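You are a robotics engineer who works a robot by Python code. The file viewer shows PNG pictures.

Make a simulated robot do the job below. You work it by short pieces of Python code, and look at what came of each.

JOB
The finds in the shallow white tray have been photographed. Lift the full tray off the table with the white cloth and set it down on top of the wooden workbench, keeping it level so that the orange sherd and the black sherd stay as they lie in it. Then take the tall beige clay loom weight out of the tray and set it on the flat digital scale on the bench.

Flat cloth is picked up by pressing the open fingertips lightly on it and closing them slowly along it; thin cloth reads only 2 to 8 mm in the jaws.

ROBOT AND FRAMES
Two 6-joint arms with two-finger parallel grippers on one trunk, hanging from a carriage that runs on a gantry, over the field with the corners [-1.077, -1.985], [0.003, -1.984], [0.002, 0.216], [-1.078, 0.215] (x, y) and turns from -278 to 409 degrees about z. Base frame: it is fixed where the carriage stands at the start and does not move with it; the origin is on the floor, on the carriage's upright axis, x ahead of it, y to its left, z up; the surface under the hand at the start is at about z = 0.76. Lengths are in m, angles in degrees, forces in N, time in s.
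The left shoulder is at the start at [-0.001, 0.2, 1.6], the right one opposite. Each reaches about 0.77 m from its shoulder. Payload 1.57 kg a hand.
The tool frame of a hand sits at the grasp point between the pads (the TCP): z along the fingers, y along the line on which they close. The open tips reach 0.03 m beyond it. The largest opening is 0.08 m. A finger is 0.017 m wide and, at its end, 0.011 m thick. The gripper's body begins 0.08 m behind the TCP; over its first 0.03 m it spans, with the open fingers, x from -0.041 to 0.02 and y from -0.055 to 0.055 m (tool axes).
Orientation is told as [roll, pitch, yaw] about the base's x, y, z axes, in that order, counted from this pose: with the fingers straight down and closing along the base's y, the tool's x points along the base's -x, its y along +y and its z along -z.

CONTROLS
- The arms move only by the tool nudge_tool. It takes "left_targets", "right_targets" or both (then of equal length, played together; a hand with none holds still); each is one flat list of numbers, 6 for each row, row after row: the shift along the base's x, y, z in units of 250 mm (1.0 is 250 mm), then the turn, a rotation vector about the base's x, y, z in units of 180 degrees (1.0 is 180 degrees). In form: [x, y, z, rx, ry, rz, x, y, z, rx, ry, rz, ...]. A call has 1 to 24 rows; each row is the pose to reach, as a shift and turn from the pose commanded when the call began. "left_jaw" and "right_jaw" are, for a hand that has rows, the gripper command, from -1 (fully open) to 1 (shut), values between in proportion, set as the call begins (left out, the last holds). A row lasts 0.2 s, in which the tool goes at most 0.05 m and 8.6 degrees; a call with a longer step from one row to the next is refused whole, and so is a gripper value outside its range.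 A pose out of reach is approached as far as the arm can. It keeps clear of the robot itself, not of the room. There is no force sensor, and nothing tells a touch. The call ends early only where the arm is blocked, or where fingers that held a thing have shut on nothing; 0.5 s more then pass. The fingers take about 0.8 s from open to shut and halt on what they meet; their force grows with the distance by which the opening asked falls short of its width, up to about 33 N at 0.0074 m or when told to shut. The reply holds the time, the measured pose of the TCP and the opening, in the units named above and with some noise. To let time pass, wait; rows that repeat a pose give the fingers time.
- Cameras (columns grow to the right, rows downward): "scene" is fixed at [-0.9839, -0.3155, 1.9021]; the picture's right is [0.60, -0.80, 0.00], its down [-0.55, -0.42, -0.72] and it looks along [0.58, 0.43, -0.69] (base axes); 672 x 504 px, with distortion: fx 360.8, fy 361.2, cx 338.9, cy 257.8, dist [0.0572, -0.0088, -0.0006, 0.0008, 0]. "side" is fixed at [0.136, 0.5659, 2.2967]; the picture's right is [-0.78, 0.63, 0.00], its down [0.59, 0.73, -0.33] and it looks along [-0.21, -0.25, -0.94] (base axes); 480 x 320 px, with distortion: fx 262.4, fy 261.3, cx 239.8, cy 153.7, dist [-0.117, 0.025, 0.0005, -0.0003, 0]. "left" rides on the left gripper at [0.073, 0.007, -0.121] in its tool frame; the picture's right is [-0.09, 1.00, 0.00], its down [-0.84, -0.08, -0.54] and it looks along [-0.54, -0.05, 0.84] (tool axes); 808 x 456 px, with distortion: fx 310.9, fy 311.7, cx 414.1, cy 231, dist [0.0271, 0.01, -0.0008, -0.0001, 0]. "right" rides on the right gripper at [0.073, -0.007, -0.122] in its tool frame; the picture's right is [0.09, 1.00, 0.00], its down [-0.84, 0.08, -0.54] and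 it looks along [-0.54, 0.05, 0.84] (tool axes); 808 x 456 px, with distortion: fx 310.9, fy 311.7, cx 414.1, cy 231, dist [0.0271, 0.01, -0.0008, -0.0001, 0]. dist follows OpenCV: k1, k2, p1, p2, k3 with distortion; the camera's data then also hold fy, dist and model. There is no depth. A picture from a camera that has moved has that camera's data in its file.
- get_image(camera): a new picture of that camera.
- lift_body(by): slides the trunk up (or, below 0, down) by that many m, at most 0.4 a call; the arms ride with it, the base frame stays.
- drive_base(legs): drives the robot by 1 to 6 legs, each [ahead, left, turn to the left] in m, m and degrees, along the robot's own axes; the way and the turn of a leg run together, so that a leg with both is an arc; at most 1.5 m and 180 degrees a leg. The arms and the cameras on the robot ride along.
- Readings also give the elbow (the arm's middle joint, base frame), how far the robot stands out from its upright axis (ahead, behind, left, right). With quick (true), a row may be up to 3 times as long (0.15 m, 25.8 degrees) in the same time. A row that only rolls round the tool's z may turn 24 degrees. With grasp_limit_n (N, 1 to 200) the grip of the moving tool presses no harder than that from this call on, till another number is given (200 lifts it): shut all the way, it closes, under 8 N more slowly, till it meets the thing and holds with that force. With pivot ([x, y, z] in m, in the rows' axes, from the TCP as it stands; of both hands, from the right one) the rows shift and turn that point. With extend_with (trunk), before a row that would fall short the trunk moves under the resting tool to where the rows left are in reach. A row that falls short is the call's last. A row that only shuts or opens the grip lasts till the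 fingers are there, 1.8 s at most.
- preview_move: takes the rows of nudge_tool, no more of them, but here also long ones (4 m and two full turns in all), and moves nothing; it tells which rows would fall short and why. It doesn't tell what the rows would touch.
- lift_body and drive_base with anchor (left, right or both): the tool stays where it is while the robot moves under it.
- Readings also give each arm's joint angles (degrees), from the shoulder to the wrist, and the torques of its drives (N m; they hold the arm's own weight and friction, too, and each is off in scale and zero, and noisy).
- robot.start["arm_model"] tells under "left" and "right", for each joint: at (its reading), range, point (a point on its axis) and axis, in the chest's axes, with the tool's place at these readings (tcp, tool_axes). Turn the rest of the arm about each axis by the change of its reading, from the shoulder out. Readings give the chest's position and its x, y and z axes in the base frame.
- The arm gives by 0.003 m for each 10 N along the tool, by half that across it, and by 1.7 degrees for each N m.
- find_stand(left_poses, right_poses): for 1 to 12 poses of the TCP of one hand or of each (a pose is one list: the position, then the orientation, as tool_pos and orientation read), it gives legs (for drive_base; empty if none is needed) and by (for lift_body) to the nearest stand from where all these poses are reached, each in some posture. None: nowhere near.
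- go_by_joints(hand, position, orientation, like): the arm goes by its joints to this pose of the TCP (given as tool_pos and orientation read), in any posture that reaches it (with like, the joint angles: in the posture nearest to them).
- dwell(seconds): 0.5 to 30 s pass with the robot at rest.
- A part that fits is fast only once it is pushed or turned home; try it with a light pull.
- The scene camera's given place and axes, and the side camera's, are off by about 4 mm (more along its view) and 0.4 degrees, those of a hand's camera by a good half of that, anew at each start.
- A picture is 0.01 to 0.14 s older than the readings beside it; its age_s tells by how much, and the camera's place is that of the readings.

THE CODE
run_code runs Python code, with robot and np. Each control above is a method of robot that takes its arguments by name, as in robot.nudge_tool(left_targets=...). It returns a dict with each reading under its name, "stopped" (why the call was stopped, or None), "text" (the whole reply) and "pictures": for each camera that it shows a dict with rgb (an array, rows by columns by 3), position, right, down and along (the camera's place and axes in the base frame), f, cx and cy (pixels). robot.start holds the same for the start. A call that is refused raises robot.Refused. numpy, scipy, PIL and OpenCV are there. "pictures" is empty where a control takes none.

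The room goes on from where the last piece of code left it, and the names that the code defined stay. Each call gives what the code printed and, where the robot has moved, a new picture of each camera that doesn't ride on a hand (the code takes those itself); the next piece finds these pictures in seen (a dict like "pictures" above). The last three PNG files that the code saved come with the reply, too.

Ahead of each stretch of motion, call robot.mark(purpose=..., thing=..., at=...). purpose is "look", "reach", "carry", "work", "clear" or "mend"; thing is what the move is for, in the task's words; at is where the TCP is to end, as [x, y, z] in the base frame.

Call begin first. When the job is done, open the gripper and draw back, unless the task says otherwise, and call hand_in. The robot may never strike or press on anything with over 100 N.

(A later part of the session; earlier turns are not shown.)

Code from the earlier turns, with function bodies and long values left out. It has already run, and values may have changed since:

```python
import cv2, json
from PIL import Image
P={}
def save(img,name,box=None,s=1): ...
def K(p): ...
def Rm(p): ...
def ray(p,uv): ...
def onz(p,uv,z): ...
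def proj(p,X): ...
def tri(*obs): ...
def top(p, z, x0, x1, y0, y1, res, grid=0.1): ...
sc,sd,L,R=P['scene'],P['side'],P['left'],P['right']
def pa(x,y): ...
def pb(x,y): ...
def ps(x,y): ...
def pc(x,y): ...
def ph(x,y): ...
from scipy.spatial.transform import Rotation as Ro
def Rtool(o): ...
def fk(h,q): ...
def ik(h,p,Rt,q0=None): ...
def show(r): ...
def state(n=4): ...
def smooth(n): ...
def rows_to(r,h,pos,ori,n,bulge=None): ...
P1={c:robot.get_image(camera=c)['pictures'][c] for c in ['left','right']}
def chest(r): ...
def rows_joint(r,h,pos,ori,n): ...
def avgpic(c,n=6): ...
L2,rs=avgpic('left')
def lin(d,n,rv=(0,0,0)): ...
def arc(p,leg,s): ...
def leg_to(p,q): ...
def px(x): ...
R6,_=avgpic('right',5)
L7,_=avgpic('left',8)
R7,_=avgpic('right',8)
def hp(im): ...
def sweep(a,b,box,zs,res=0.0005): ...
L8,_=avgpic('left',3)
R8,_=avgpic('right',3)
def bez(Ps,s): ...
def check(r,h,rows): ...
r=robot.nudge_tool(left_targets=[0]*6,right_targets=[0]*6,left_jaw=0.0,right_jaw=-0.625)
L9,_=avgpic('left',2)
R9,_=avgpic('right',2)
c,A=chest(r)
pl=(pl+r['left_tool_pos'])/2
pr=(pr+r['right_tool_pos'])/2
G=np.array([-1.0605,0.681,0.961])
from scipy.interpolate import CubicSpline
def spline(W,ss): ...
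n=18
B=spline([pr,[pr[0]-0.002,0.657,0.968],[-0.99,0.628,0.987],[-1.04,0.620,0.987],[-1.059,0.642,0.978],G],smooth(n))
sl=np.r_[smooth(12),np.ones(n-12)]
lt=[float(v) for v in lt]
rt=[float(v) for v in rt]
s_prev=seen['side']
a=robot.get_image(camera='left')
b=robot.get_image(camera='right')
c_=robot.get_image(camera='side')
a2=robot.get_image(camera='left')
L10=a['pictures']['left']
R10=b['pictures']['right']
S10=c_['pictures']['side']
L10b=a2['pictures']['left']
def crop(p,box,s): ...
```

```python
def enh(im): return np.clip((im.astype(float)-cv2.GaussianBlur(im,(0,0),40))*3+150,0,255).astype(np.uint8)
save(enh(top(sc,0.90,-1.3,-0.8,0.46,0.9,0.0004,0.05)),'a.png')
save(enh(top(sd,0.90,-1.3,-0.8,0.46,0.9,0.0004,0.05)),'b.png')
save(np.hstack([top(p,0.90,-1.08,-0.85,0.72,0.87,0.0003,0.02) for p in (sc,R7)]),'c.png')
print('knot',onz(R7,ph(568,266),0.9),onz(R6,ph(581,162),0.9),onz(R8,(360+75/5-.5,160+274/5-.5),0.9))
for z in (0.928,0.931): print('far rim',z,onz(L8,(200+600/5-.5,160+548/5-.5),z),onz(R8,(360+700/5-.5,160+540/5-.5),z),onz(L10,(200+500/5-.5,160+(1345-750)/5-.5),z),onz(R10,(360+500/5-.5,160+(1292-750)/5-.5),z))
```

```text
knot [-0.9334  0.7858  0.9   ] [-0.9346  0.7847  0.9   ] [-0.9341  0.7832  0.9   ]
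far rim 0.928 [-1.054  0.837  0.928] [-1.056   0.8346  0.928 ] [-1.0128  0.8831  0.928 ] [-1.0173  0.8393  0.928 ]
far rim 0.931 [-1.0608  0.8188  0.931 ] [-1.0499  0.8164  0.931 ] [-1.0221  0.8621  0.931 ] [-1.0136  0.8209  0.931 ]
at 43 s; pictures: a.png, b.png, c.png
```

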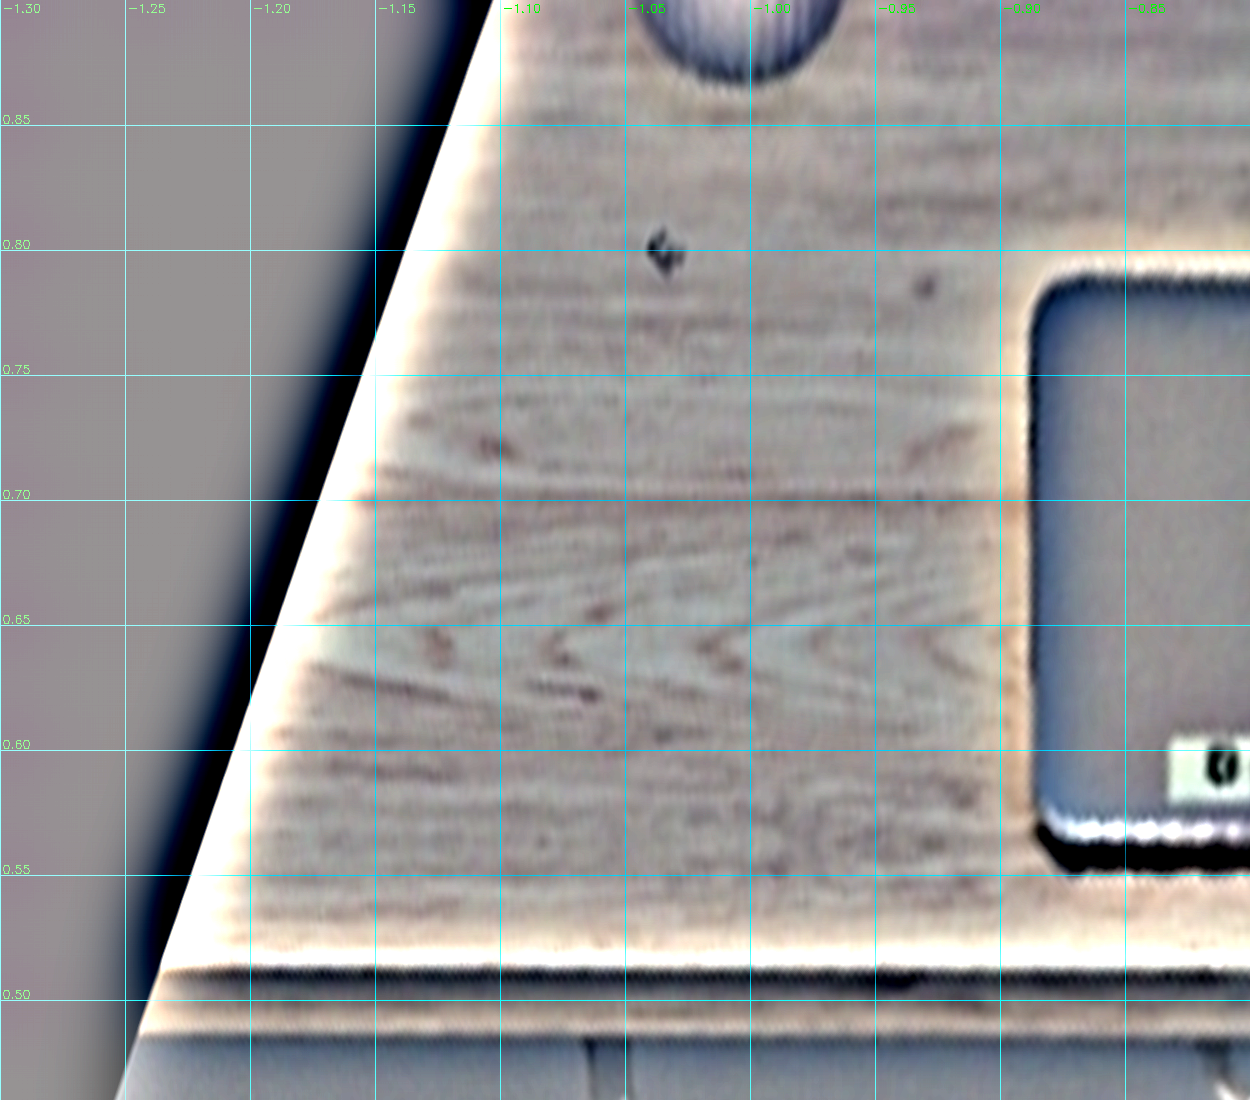

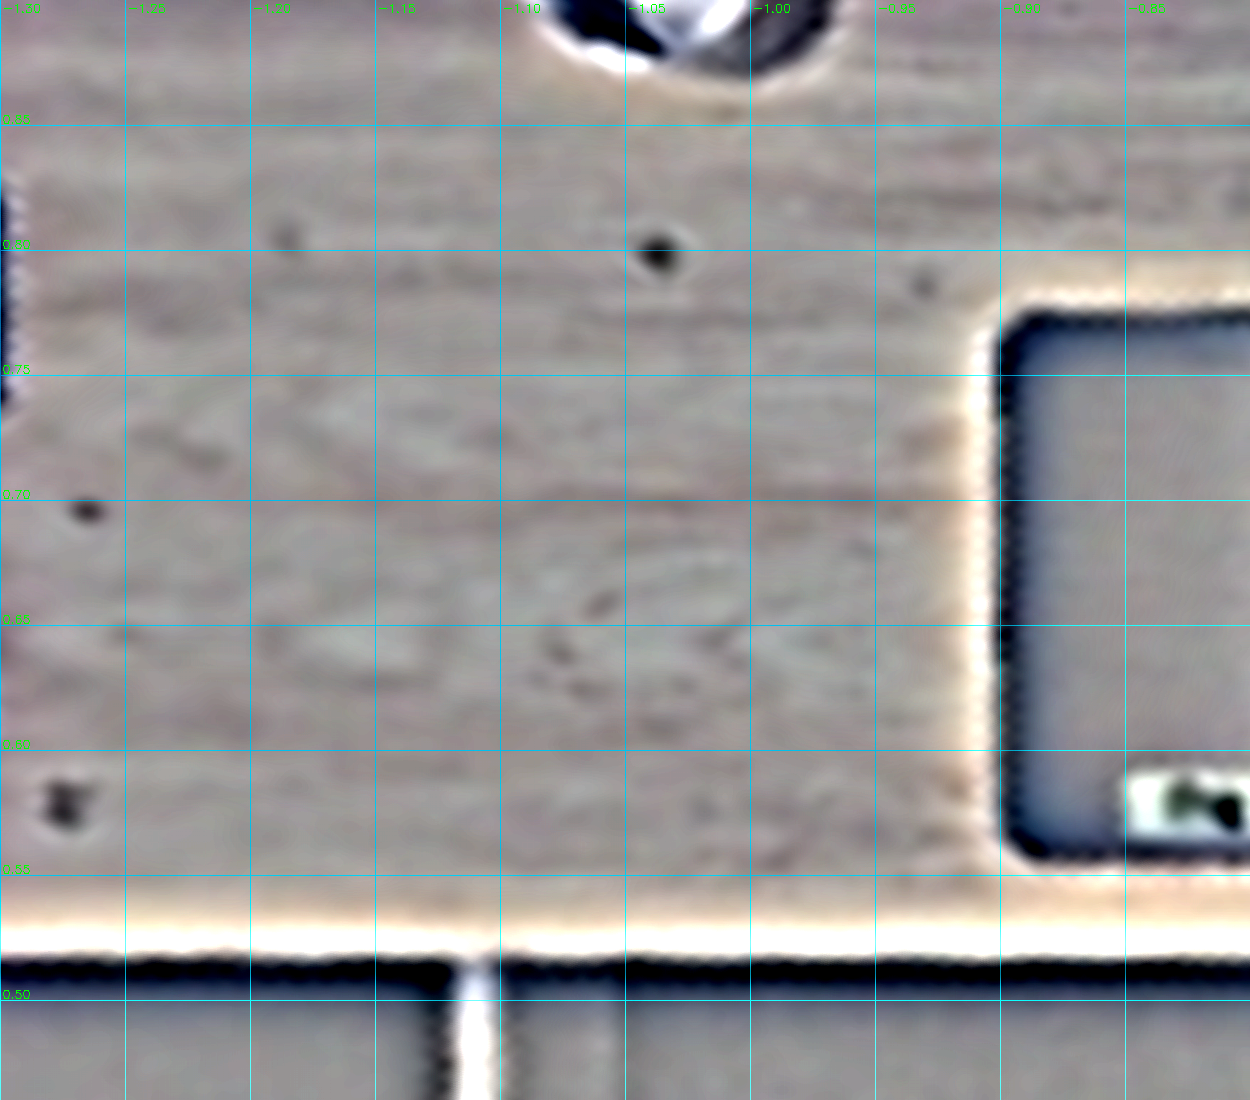

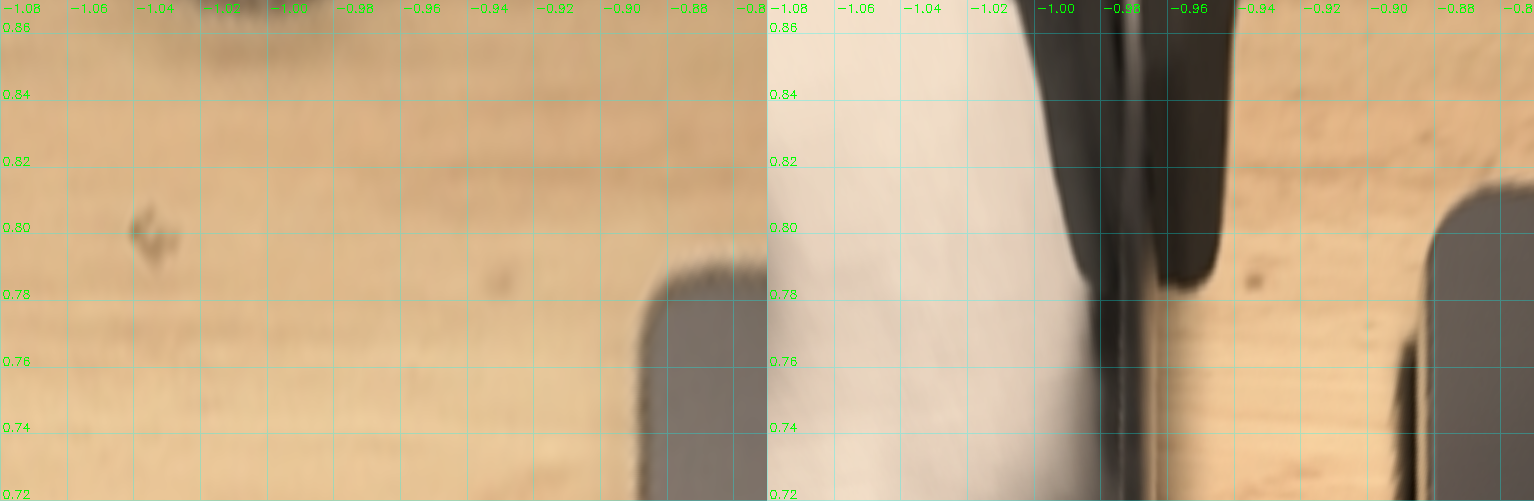

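```python
robot.mark(purpose='mend',thing='shallow white tray',at=[-0.961,0.628,0.95])
r=robot.nudge_tool(left_targets=[0]*6,right_targets=[0]*6,left_jaw=1,right_jaw=1)
print(r['t'],r['left_width'],r['right_width'],r['left_tool_pos'],r['right_tool_pos'],r['left_joint torques'],r['right_joint torques'])
if 0.001<r['left_width']<0.006 and 0.001<r['right_width']<0.006:
    t_=[]
    for y,z in [(0,0.003),(0,0.009),(-0.004,0.014),(-0.013,0.017),(-0.025,0.017),(-0.036,0.017),(-0.042,0.016),(-0.044,0.016)]: t_+=[0,y/.25,z/.25,0,0,0]
    r=robot.nudge_tool(left_targets=t_,right_targets=t_)
    print(r['text'])
def pic(c): return robot.get_image(camera=c)['pictures'][c]
L11=pic('left');R11=pic('right');S11=pic('side')
save(L11['rgb'],'l.png',s=1.5);save(R11['rgb'],'r.png',s=1.5)
save(top(S11,0.9,-1.35,-0.7,0.4,0.95,0.0006),'a.png')
```

```text
44.1 0.0027 0.0028 [-1.1582, 0.6718, 0.9348] [-0.9613, 0.67, 0.9371] [1.15, 11.25, -0.01, 4.5, -0.28, 0.19, 0.09] [1.58, 14.31, 0.2, 5.1, -0.49, 0.71, -0.13]
t: 46.4
left_tool_pos: [-1.158, 0.6276, 0.9475]
left_orientation: [-0.2, -41.9, 90.2]
left_width: 0.0027
left_joint angles: [-15.7, 24.5, 0.0, 70.5, -12.7, -54.8, 19.5]
left_joint torques: [1.19, 10.71, -0.05, 6.81, -0.48, 0.42, -0.05]
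left_elbow: [-1.2216, 0.2501, 1.1272]
right_tool_pos: [-0.9604, 0.6275, 0.9505]
right_orientation: [-0.1, -42.0, 90.2]
right_width: 0.0023
right_joint angles: [-14.1, 24.0, 0.0, 71.6, -11.5, -55.0, 17.0]
right_joint torques: [2.11, 13.07, 0.28, 6.3, -0.92, 0.9, -0.02]
right_elbow: [-0.9032, 0.2472, 1.1288]
left joints allow a turn about the tool's z of: [190.0, -150.0]
right joints allow a turn about the tool's z of: [0.0, 0.0]
trunk travel left (down, up): [-0.389, 0.247]
robot x, y, heading: [-1.0661, 0.1023, 89.9]
stands out: [0.556, 0.094, 0.277, 0.276]
chest position: [-1.0669, 0.0989, 1.3897]
chest axes: [[0.003, 1.0, -0.0002], [-1.0, 0.003, 0.0], [0.0, 0.0002, 1.0]]
at 46 s; pictures: scene, side, l.png, r.png, a.png
```

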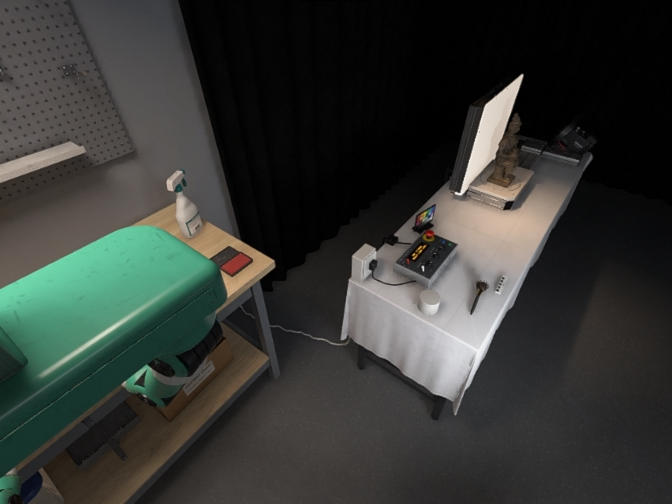

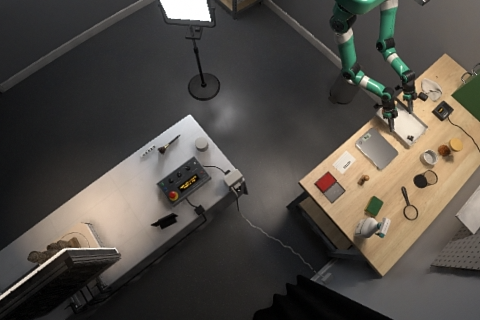

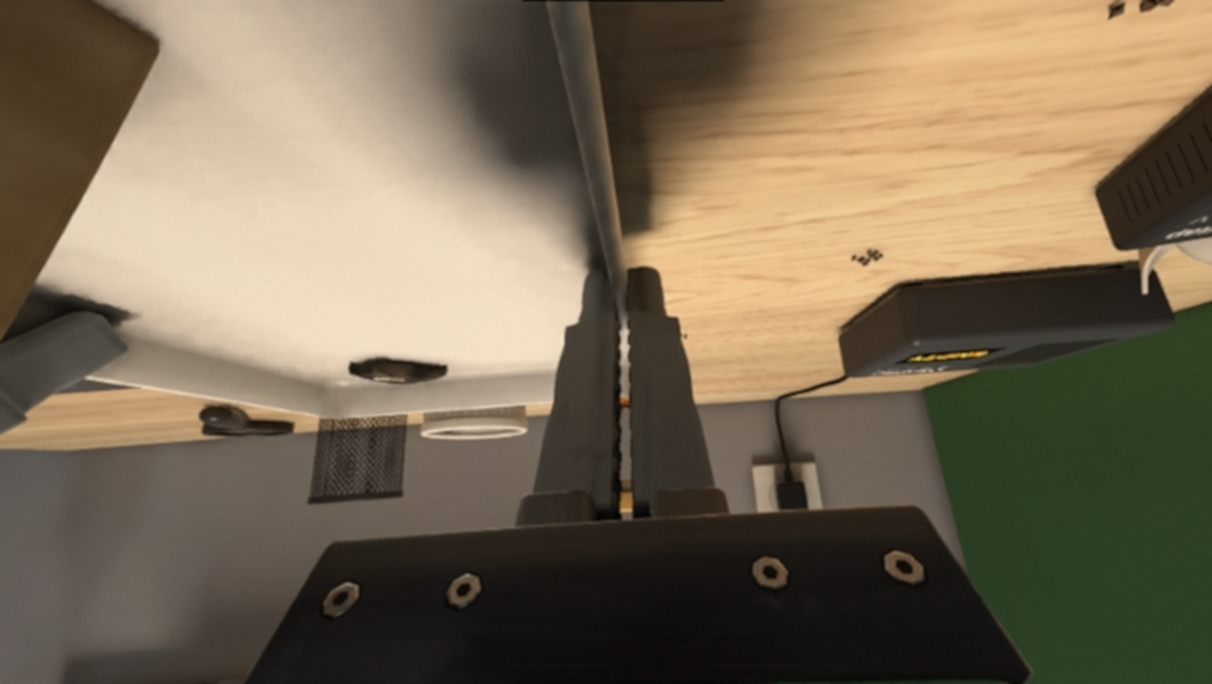

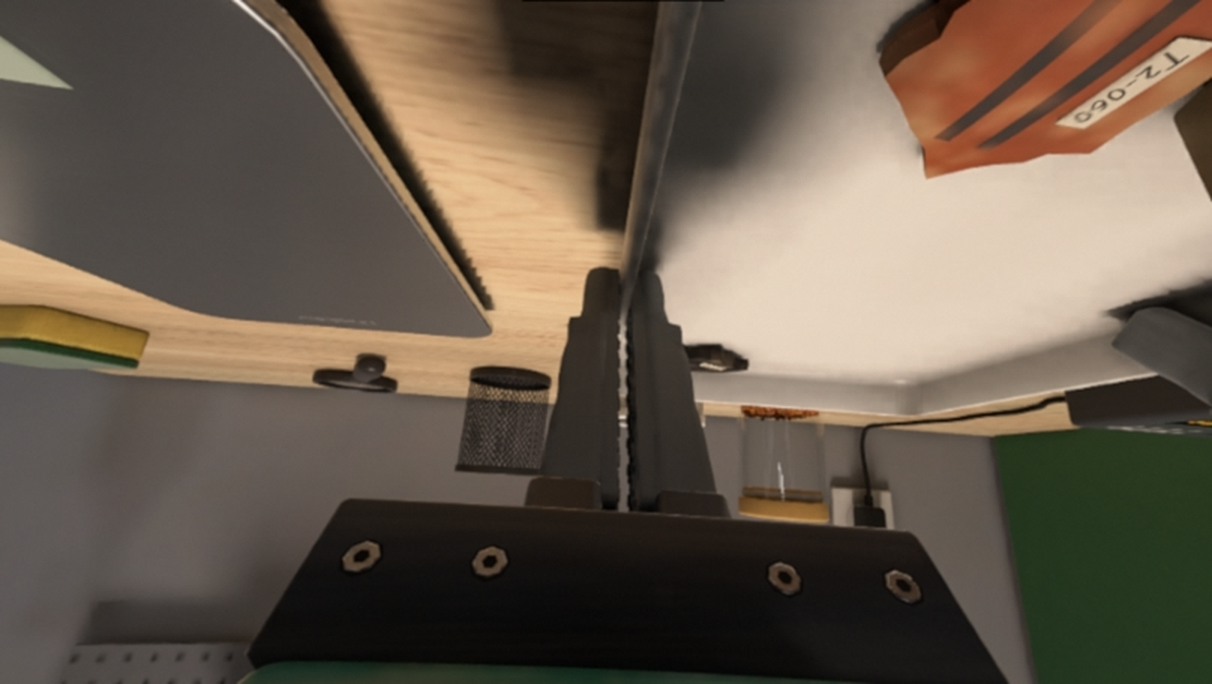

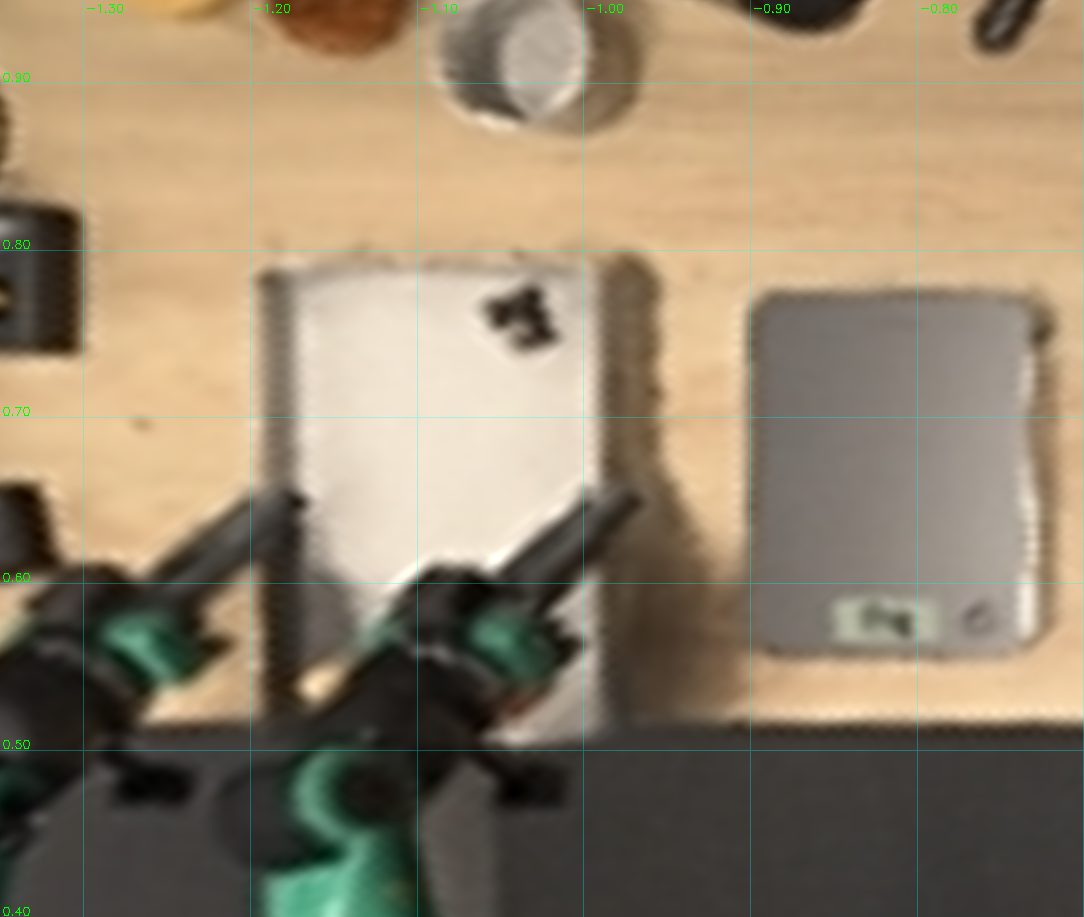

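```python
def avgf(c,n):
    ps_=[pic(c) for _ in range(n)];p=dict(ps_[0]);p['rgbf']=np.mean([q['rgb'] for q in ps_],0);p['rgb']=p['rgbf'].round().astype(np.uint8)
    print(c,'frame noise',np.std([q['rgb'].astype(float) for q in ps_],0).mean());return p
S12=avgf('side',12)
def ratio(a,b,gain=600):
    ga=np.log(np.asarray(a.get('rgbf',a['rgb']),float).mean(2)+5);gb=np.log(np.asarray(b.get('rgbf',b['rgb']),float).mean(2)+5)
    d=(ga-gb).astype(np.float32);d=d-cv2.medianBlur(d,5)
    p=dict(a);p['rgb']=np.repeat(np.clip(150+d*gain,0,255)[...,None],3,2).astype(np.uint8);return p
save(top(ratio(S12,sd,1200),0.9,-1.4,-0.7,0.45,1.0,0.0006),'a.png')
save(enh(top(S12,0.9,-1.4,-0.7,0.45,1.0,0.0006)),'b.png')
L11=avgf('left',4);R11=avgf('right',4)
save(np.hstack([top(L11,0.9,-1.35,-1.12,0.52,0.95,0.0004,0.05),top(R11,0.9,-1.0,-0.77,0.52,0.95,0.0004,0.05)]),'c.png')
```

```text
side frame noise 0.7254792109058757
left frame noise 3.3995350184603668
right frame noise 3.3338363859057285
at 46 s; pictures: a.png, b.png, c.png
```

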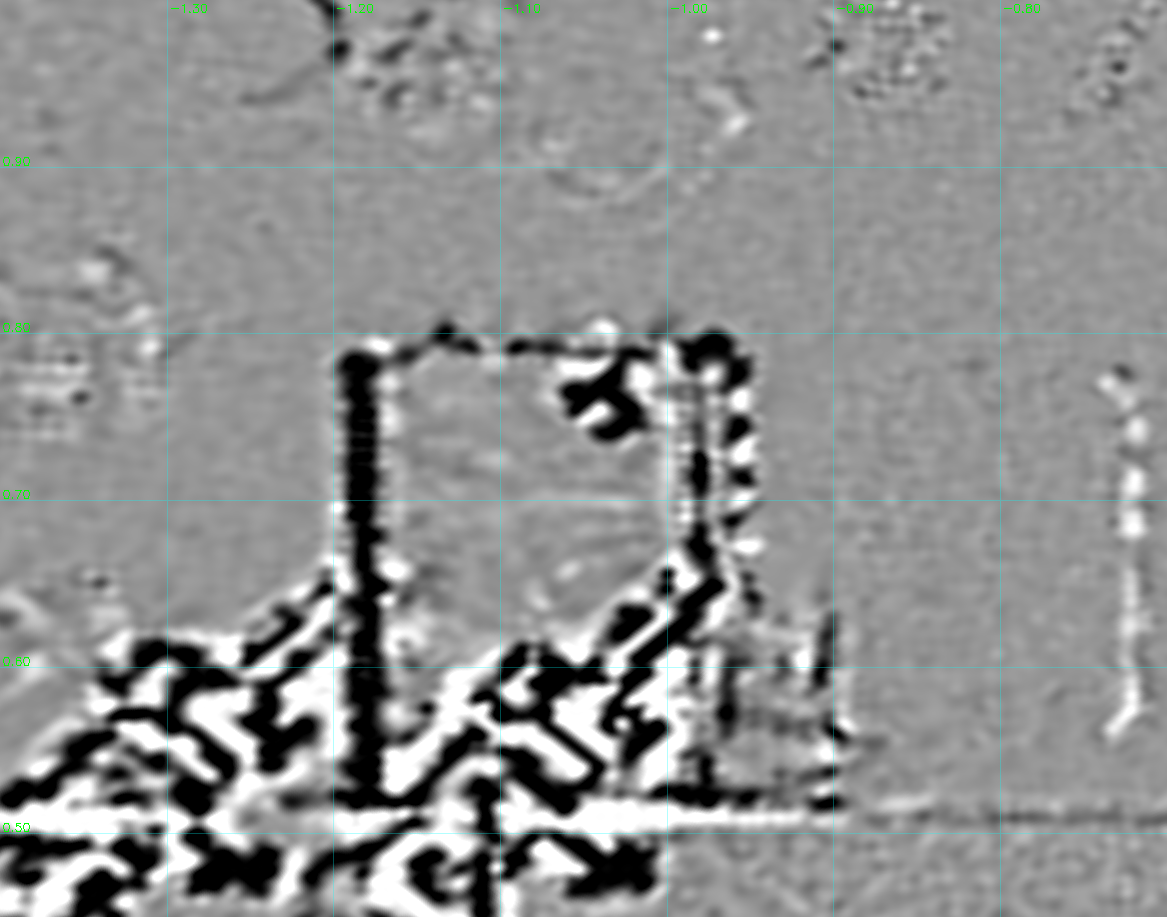

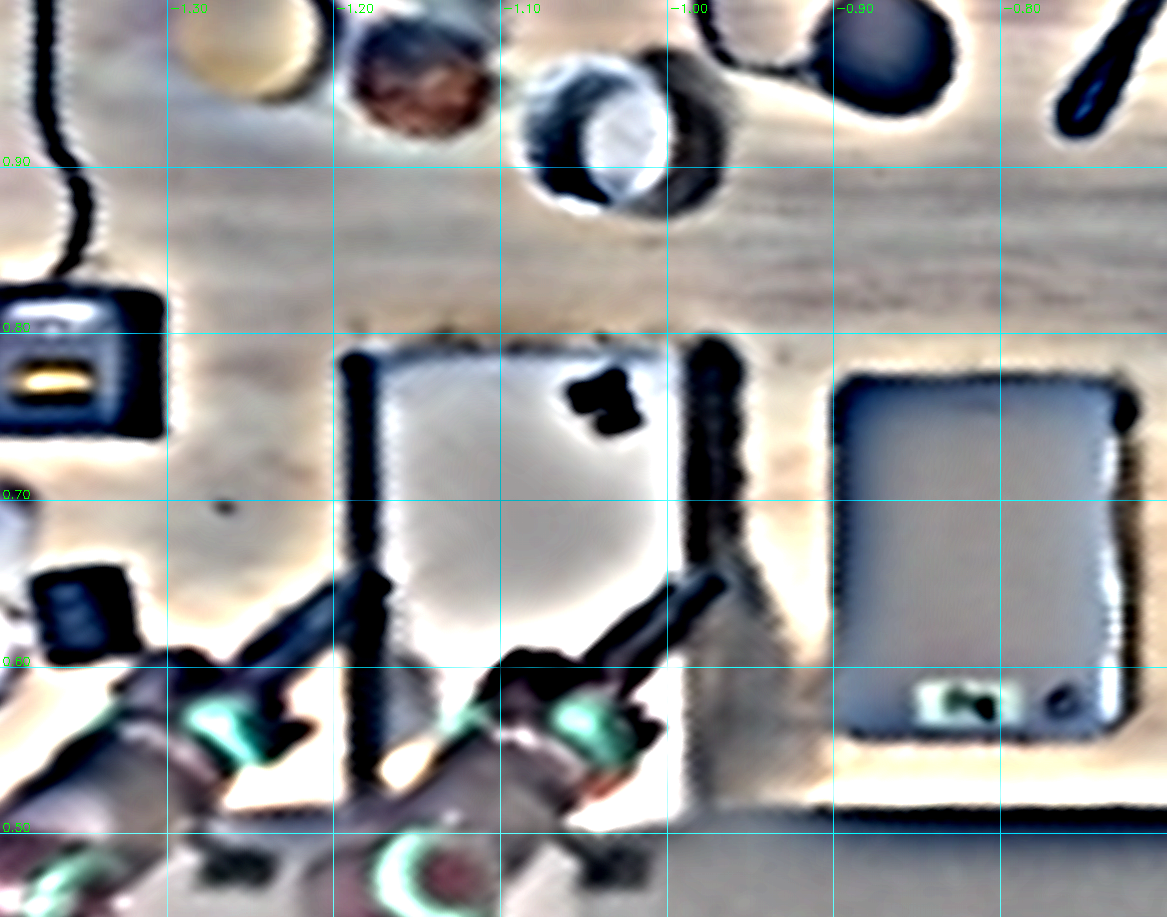

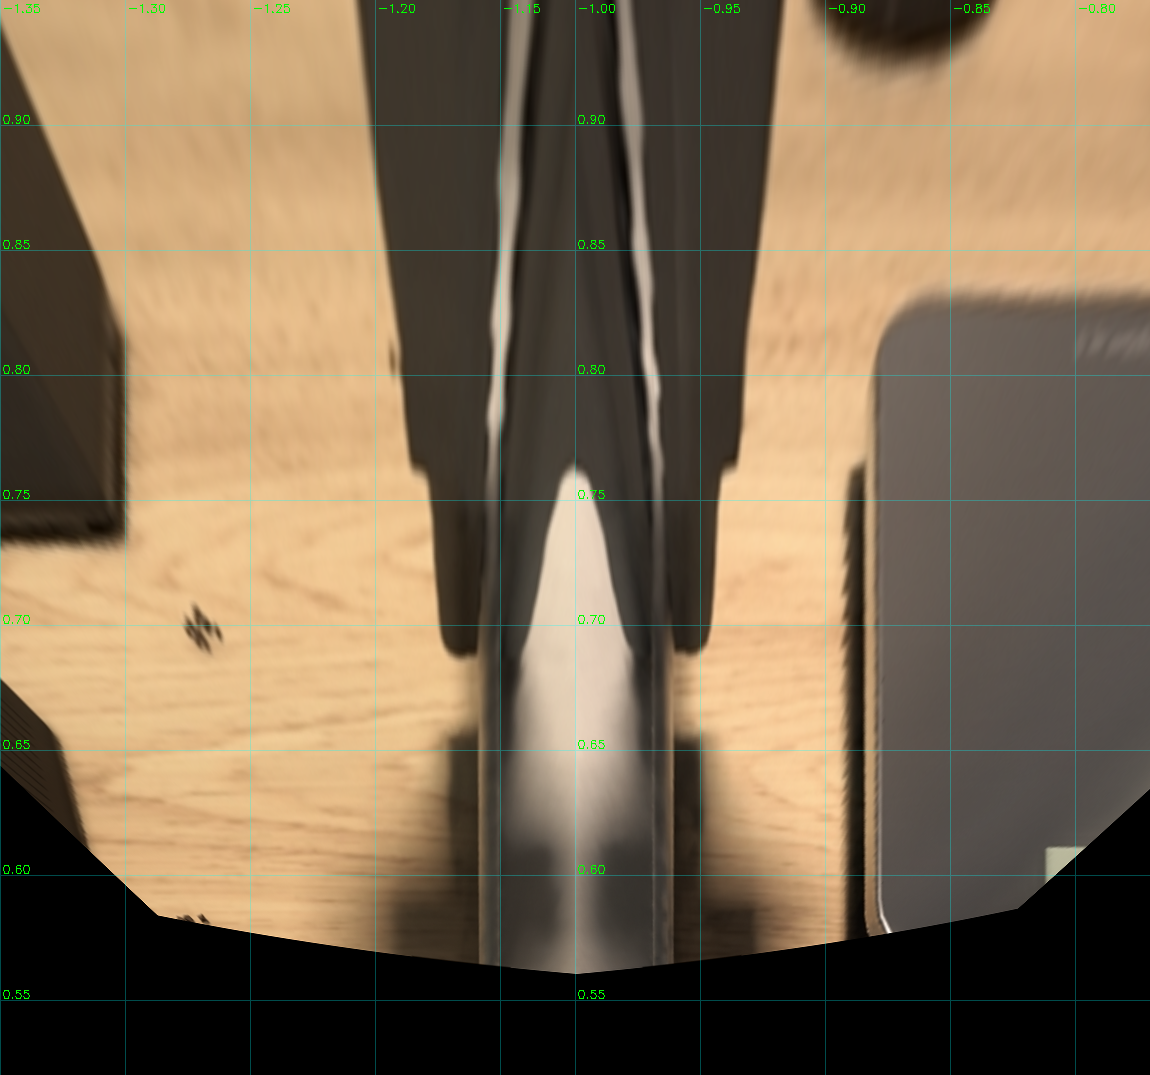

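```python
for h in ('left','right'): print(fk(h,r[h+'_joint angles'])[0]+[0,0,r['chest position'][2]])
robot.mark(purpose='mend',thing='shallow white tray',at=[-0.961,0.628,0.935])
t_=[]
for d in [0.002,0.006,0.010,0.0125,0.0143,0.0155]: t_+=[0,0,-d/0.25,0,0,0]
r=robot.nudge_tool(left_targets=t_,right_targets=t_)
print(r['text'])
for h in ('left','right'): print(fk(h,r[h+'_joint angles'])[0]+[0,0,r['chest position'][2]])
L13=avgf('left',3);R13=avgf('right',3)
save(L13['rgb'],'l.png',s=1.5);save(R13['rgb'],'r.png',s=1.5)
```

```text
[0.5289 0.0929 0.9477]
[ 0.5299 -0.1043  0.9492]
t: 48.0
left_tool_pos: [-1.158, 0.6268, 0.9341]
left_orientation: [-0.2, -41.7, 90.2]
left_width: 0.0027
left_joint angles: [-15.6, 24.6, 0.0, 67.1, -13.0, -51.7, 20.1]
left_joint torques: [1.97, 10.1, 0.0, 6.15, -0.65, 0.38, 0.13]
left_elbow: [-1.2216, 0.2501, 1.1272]
right_tool_pos: [-0.9615, 0.6274, 0.9346]
right_orientation: [-0.1, -41.8, 90.0]
right_width: 0.0023
right_joint angles: [-14.2, 24.0, 0.0, 68.3, -12.0, -51.9, 18.1]
right_joint torques: [2.35, 12.25, 0.51, 5.6, -1.12, 0.79, -0.16]
right_elbow: [-0.9033, 0.2462, 1.1266]
left joints allow a turn about the tool's z of: [190.0, -150.0]
right joints allow a turn about the tool's z of: [150.0, -190.0]
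trunk travel left (down, up): [-0.389, 0.247]
robot x, y, heading: [-1.0661, 0.1023, 89.9]
stands out: [0.554, 0.094, 0.277, 0.276]
chest position: [-1.0668, 0.099, 1.3897]
chest axes: [[0.003, 1.0, -0.0001], [-1.0, 0.003, -0.0001], [-0.0001, 0.0001, 1.0]]
[0.5279 0.0935 0.9339]
[ 0.5284 -0.1038  0.9352]
left frame noise 3.148304755876841
right frame noise 4.701527873695467
at 48 s; pictures: scene, side, l.png, r.png
```

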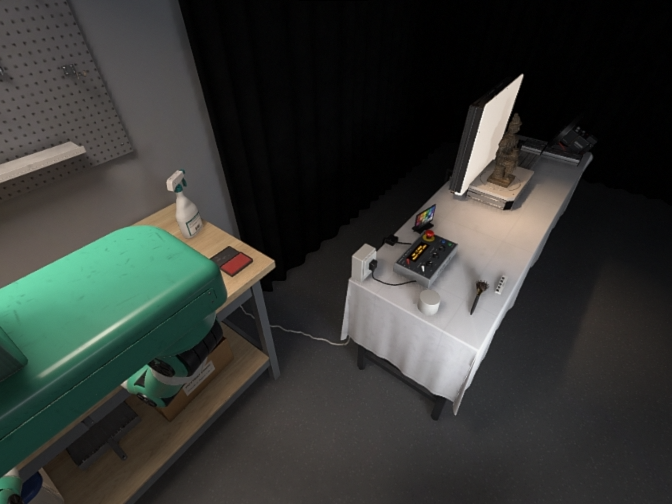

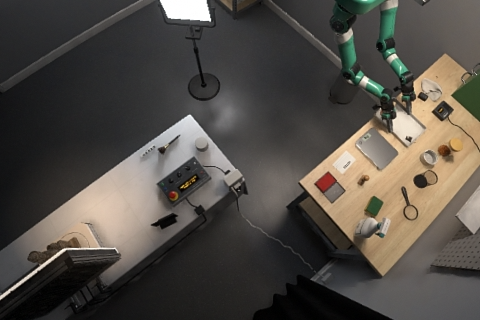

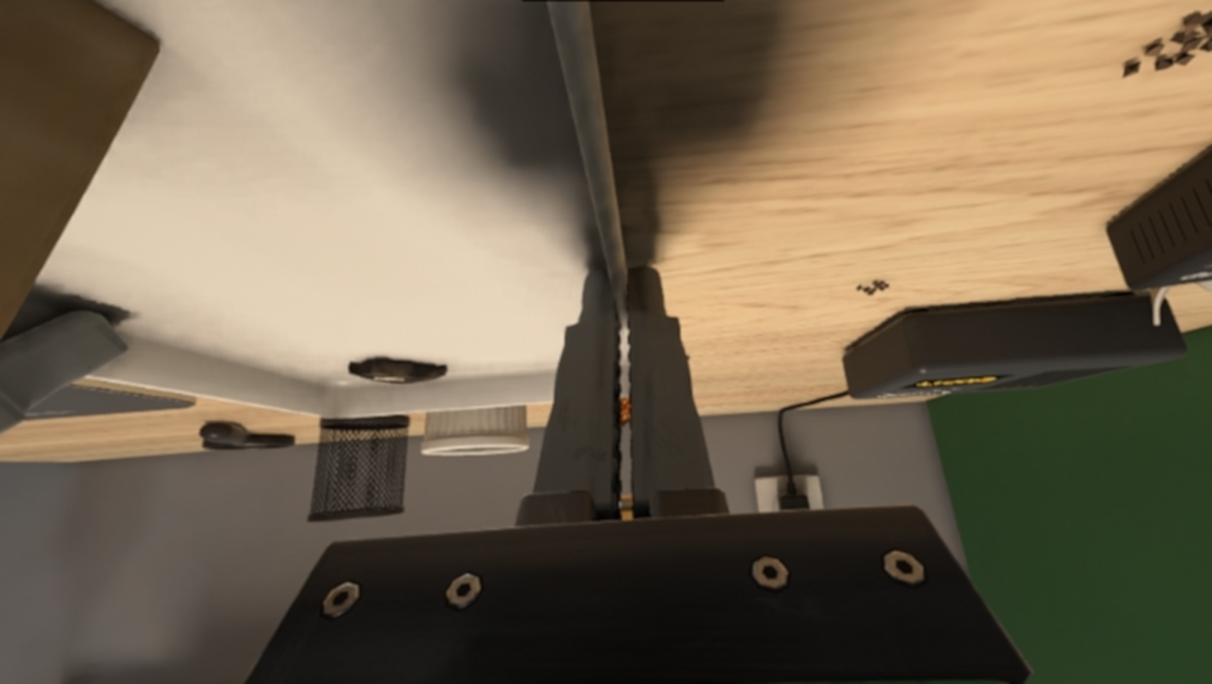

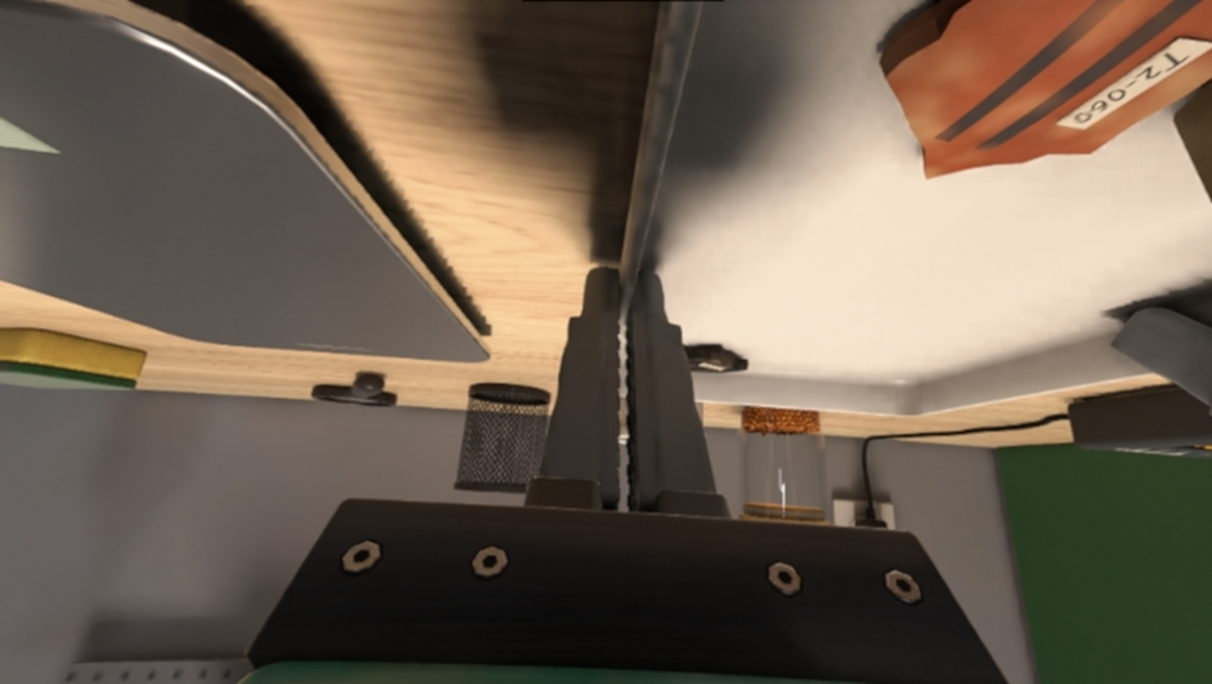

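```python
robot.mark(purpose='clear',thing='shallow white tray',at=[-0.961,0.628,0.935])
r=robot.nudge_tool(left_targets=[0]*6,right_targets=[0]*6,left_jaw=0.2,right_jaw=0.2)
print(r['text'])
La=pic('left');Ra=pic('right');Lb=pic('left');Rb=pic('right')
def chg(a,b):
    g=lambda p:cv2.GaussianBlur(p['rgb'].astype(np.float32).mean(2),(0,0),1.5)
    A_,B_=g(a),g(b);B_*=A_.mean()/B_.mean();return int((np.abs(A_-B_)>30).sum())
print(chg(La,Lb),chg(Ra,Rb))
if chg(La,Lb)+chg(Ra,Rb)>150:
    robot.mark(purpose='mend',thing='shallow white tray',at=[-0.961,0.628,0.935])
    r=robot.nudge_tool(left_targets=[0]*6,right_targets=[0]*6,left_jaw=1,right_jaw=1);print('regripped',r['t'])
save(Lb['rgb'],'l.png',s=1.5);save(Rb['rgb'],'r.png',s=1.5)
```

```text
t: 48.8
left_tool_pos: [-1.1596, 0.6263, 0.9344]
left_orientation: [-0.2, -41.8, 90.2]
left_width: 0.0316
left_joint angles: [-15.5, 24.6, 0.0, 67.1, -12.9, -51.7, 20.0]
left_joint torques: [0.43, 10.06, -0.02, 5.98, -0.06, 0.5, -0.03]
left_elbow: [-1.223, 0.2525, 1.1281]
right_tool_pos: [-0.9608, 0.6263, 0.9357]
right_orientation: [-0.1, -41.8, 90.0]
right_width: 0.0316
right_joint angles: [-14.1, 24.0, 0.0, 68.5, -11.8, -52.1, 17.8]
right_joint torques: [-0.4, 13.28, 0.14, 4.99, -0.19, 0.84, 0.02]
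right_elbow: [-0.9031, 0.2498, 1.1271]
left joints allow a turn about the tool's z of: [190.0, -150.0]
right joints allow a turn about the tool's z of: [150.0, -190.0]
trunk travel left (down, up): [-0.389, 0.247]
robot x, y, heading: [-1.0661, 0.1023, 89.9]
stands out: [0.555, 0.094, 0.277, 0.276]
chest position: [-1.0669, 0.0991, 1.3897]
chest axes: [[0.003, 1.0, 0.0], [-1.0, 0.003, 0.0], [0.0, 0.0, 1.0]]
0 0
at 49 s; pictures: scene, side, l.png, r.png
```

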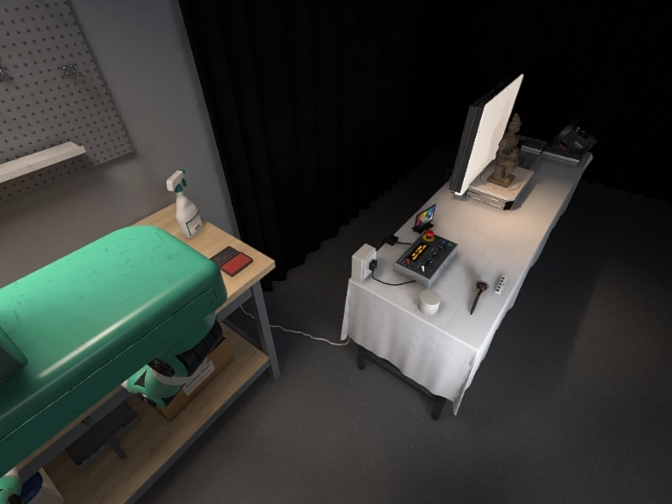

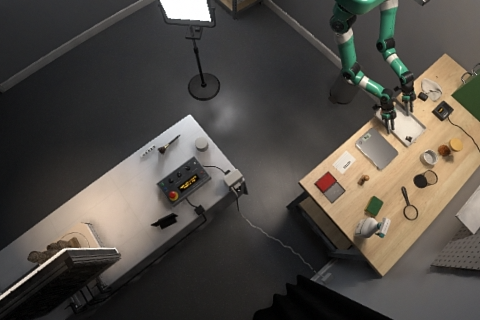

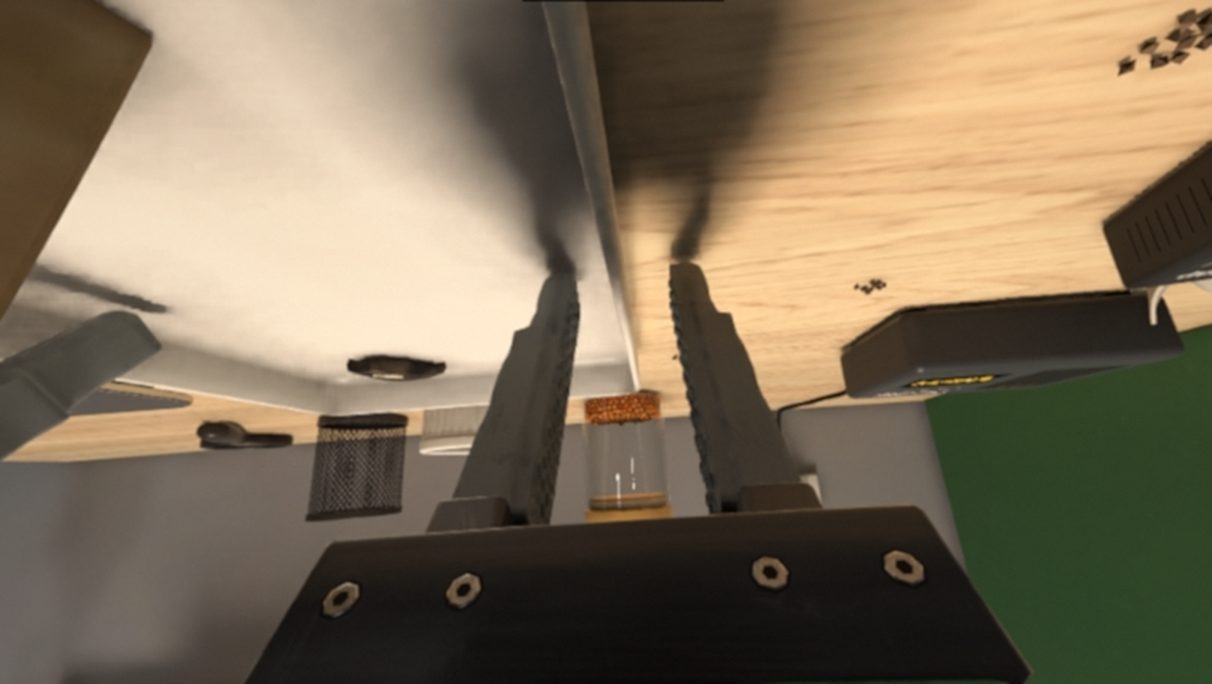

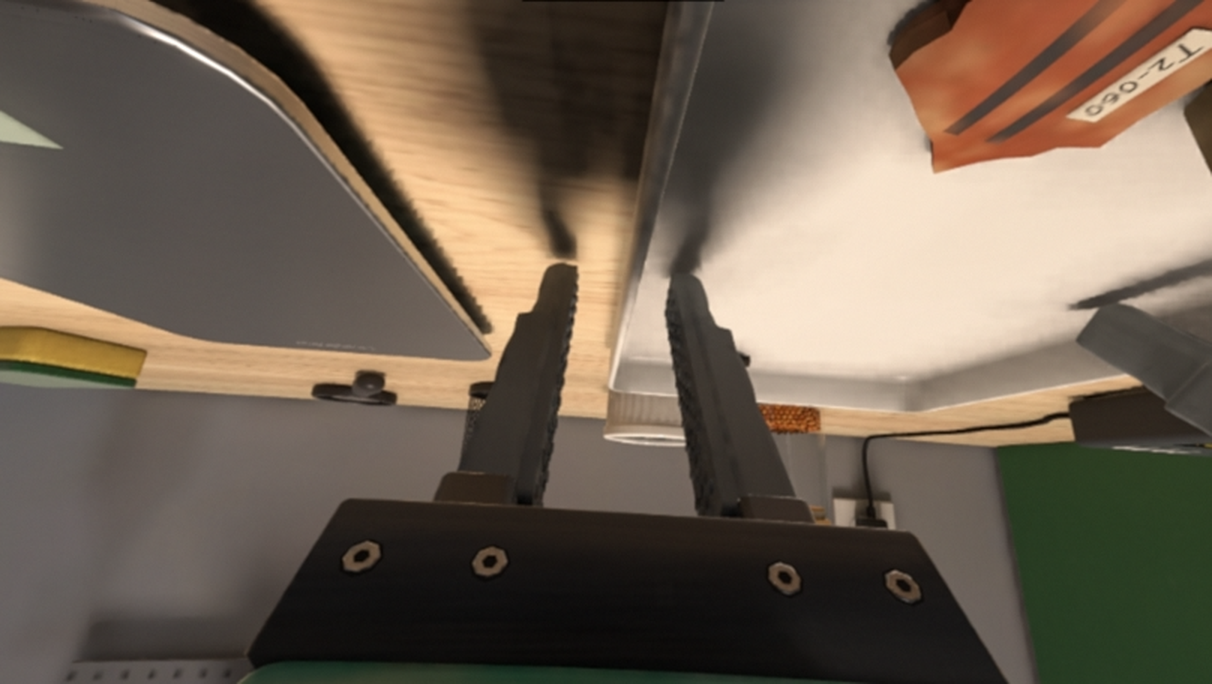

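```python
def inframe(p,T):
    # camera expressed in tray frame (origin tray centre at its underside; y along the long axis, away from the robot)
    x,y,z,yaw=T;Rz=Ro.from_euler('z',yaw-90,degrees=True).as_matrix();q=dict(p)
    q['position']=Rz.T@(p['position']-np.array([x,y,z]))
    for k in ('right','down','along'): q[k]=Rz.T@p[k]
    return q
T0=(0.6015,-0.1685,0.76,0);T1=(-1.060,0.6405,0.899,90)
L14=avgf('left',4);R14=avgf('right',4);S14=avgf('side',6)
bx=(-0.11,0.11,-0.15,0.15,0.0005,0.05)
save(np.vstack([np.hstack([top(inframe(p,T0),0.012,*bx) for p in (P1['right'],P['right'],sd)]),np.hstack([top(inframe(p,T1),0.012,*bx) for p in (L14,R13,S14)])]),'a.png')
bx=(-0.07,0.01,0.03,0.11,0.0002,0.02);bx2=(0.0,0.08,0.07,0.15,0.0002,0.02)
save(np.vstack([np.hstack([top(inframe(p,T0),0.012,*bx)[:400,:400] for p in (P['right'],P['left'],L2)]),np.hstack([top(inframe(p,T1),0.012,*bx2)[:400,:400] for p in (L14,R13,S14)])]),'b.png')
```

```text
left frame noise 2.7395339451222585
right frame noise 2.1977302857333125
side frame noise 0.6722778383435447
at 49 s; pictures: a.png, b.png
```

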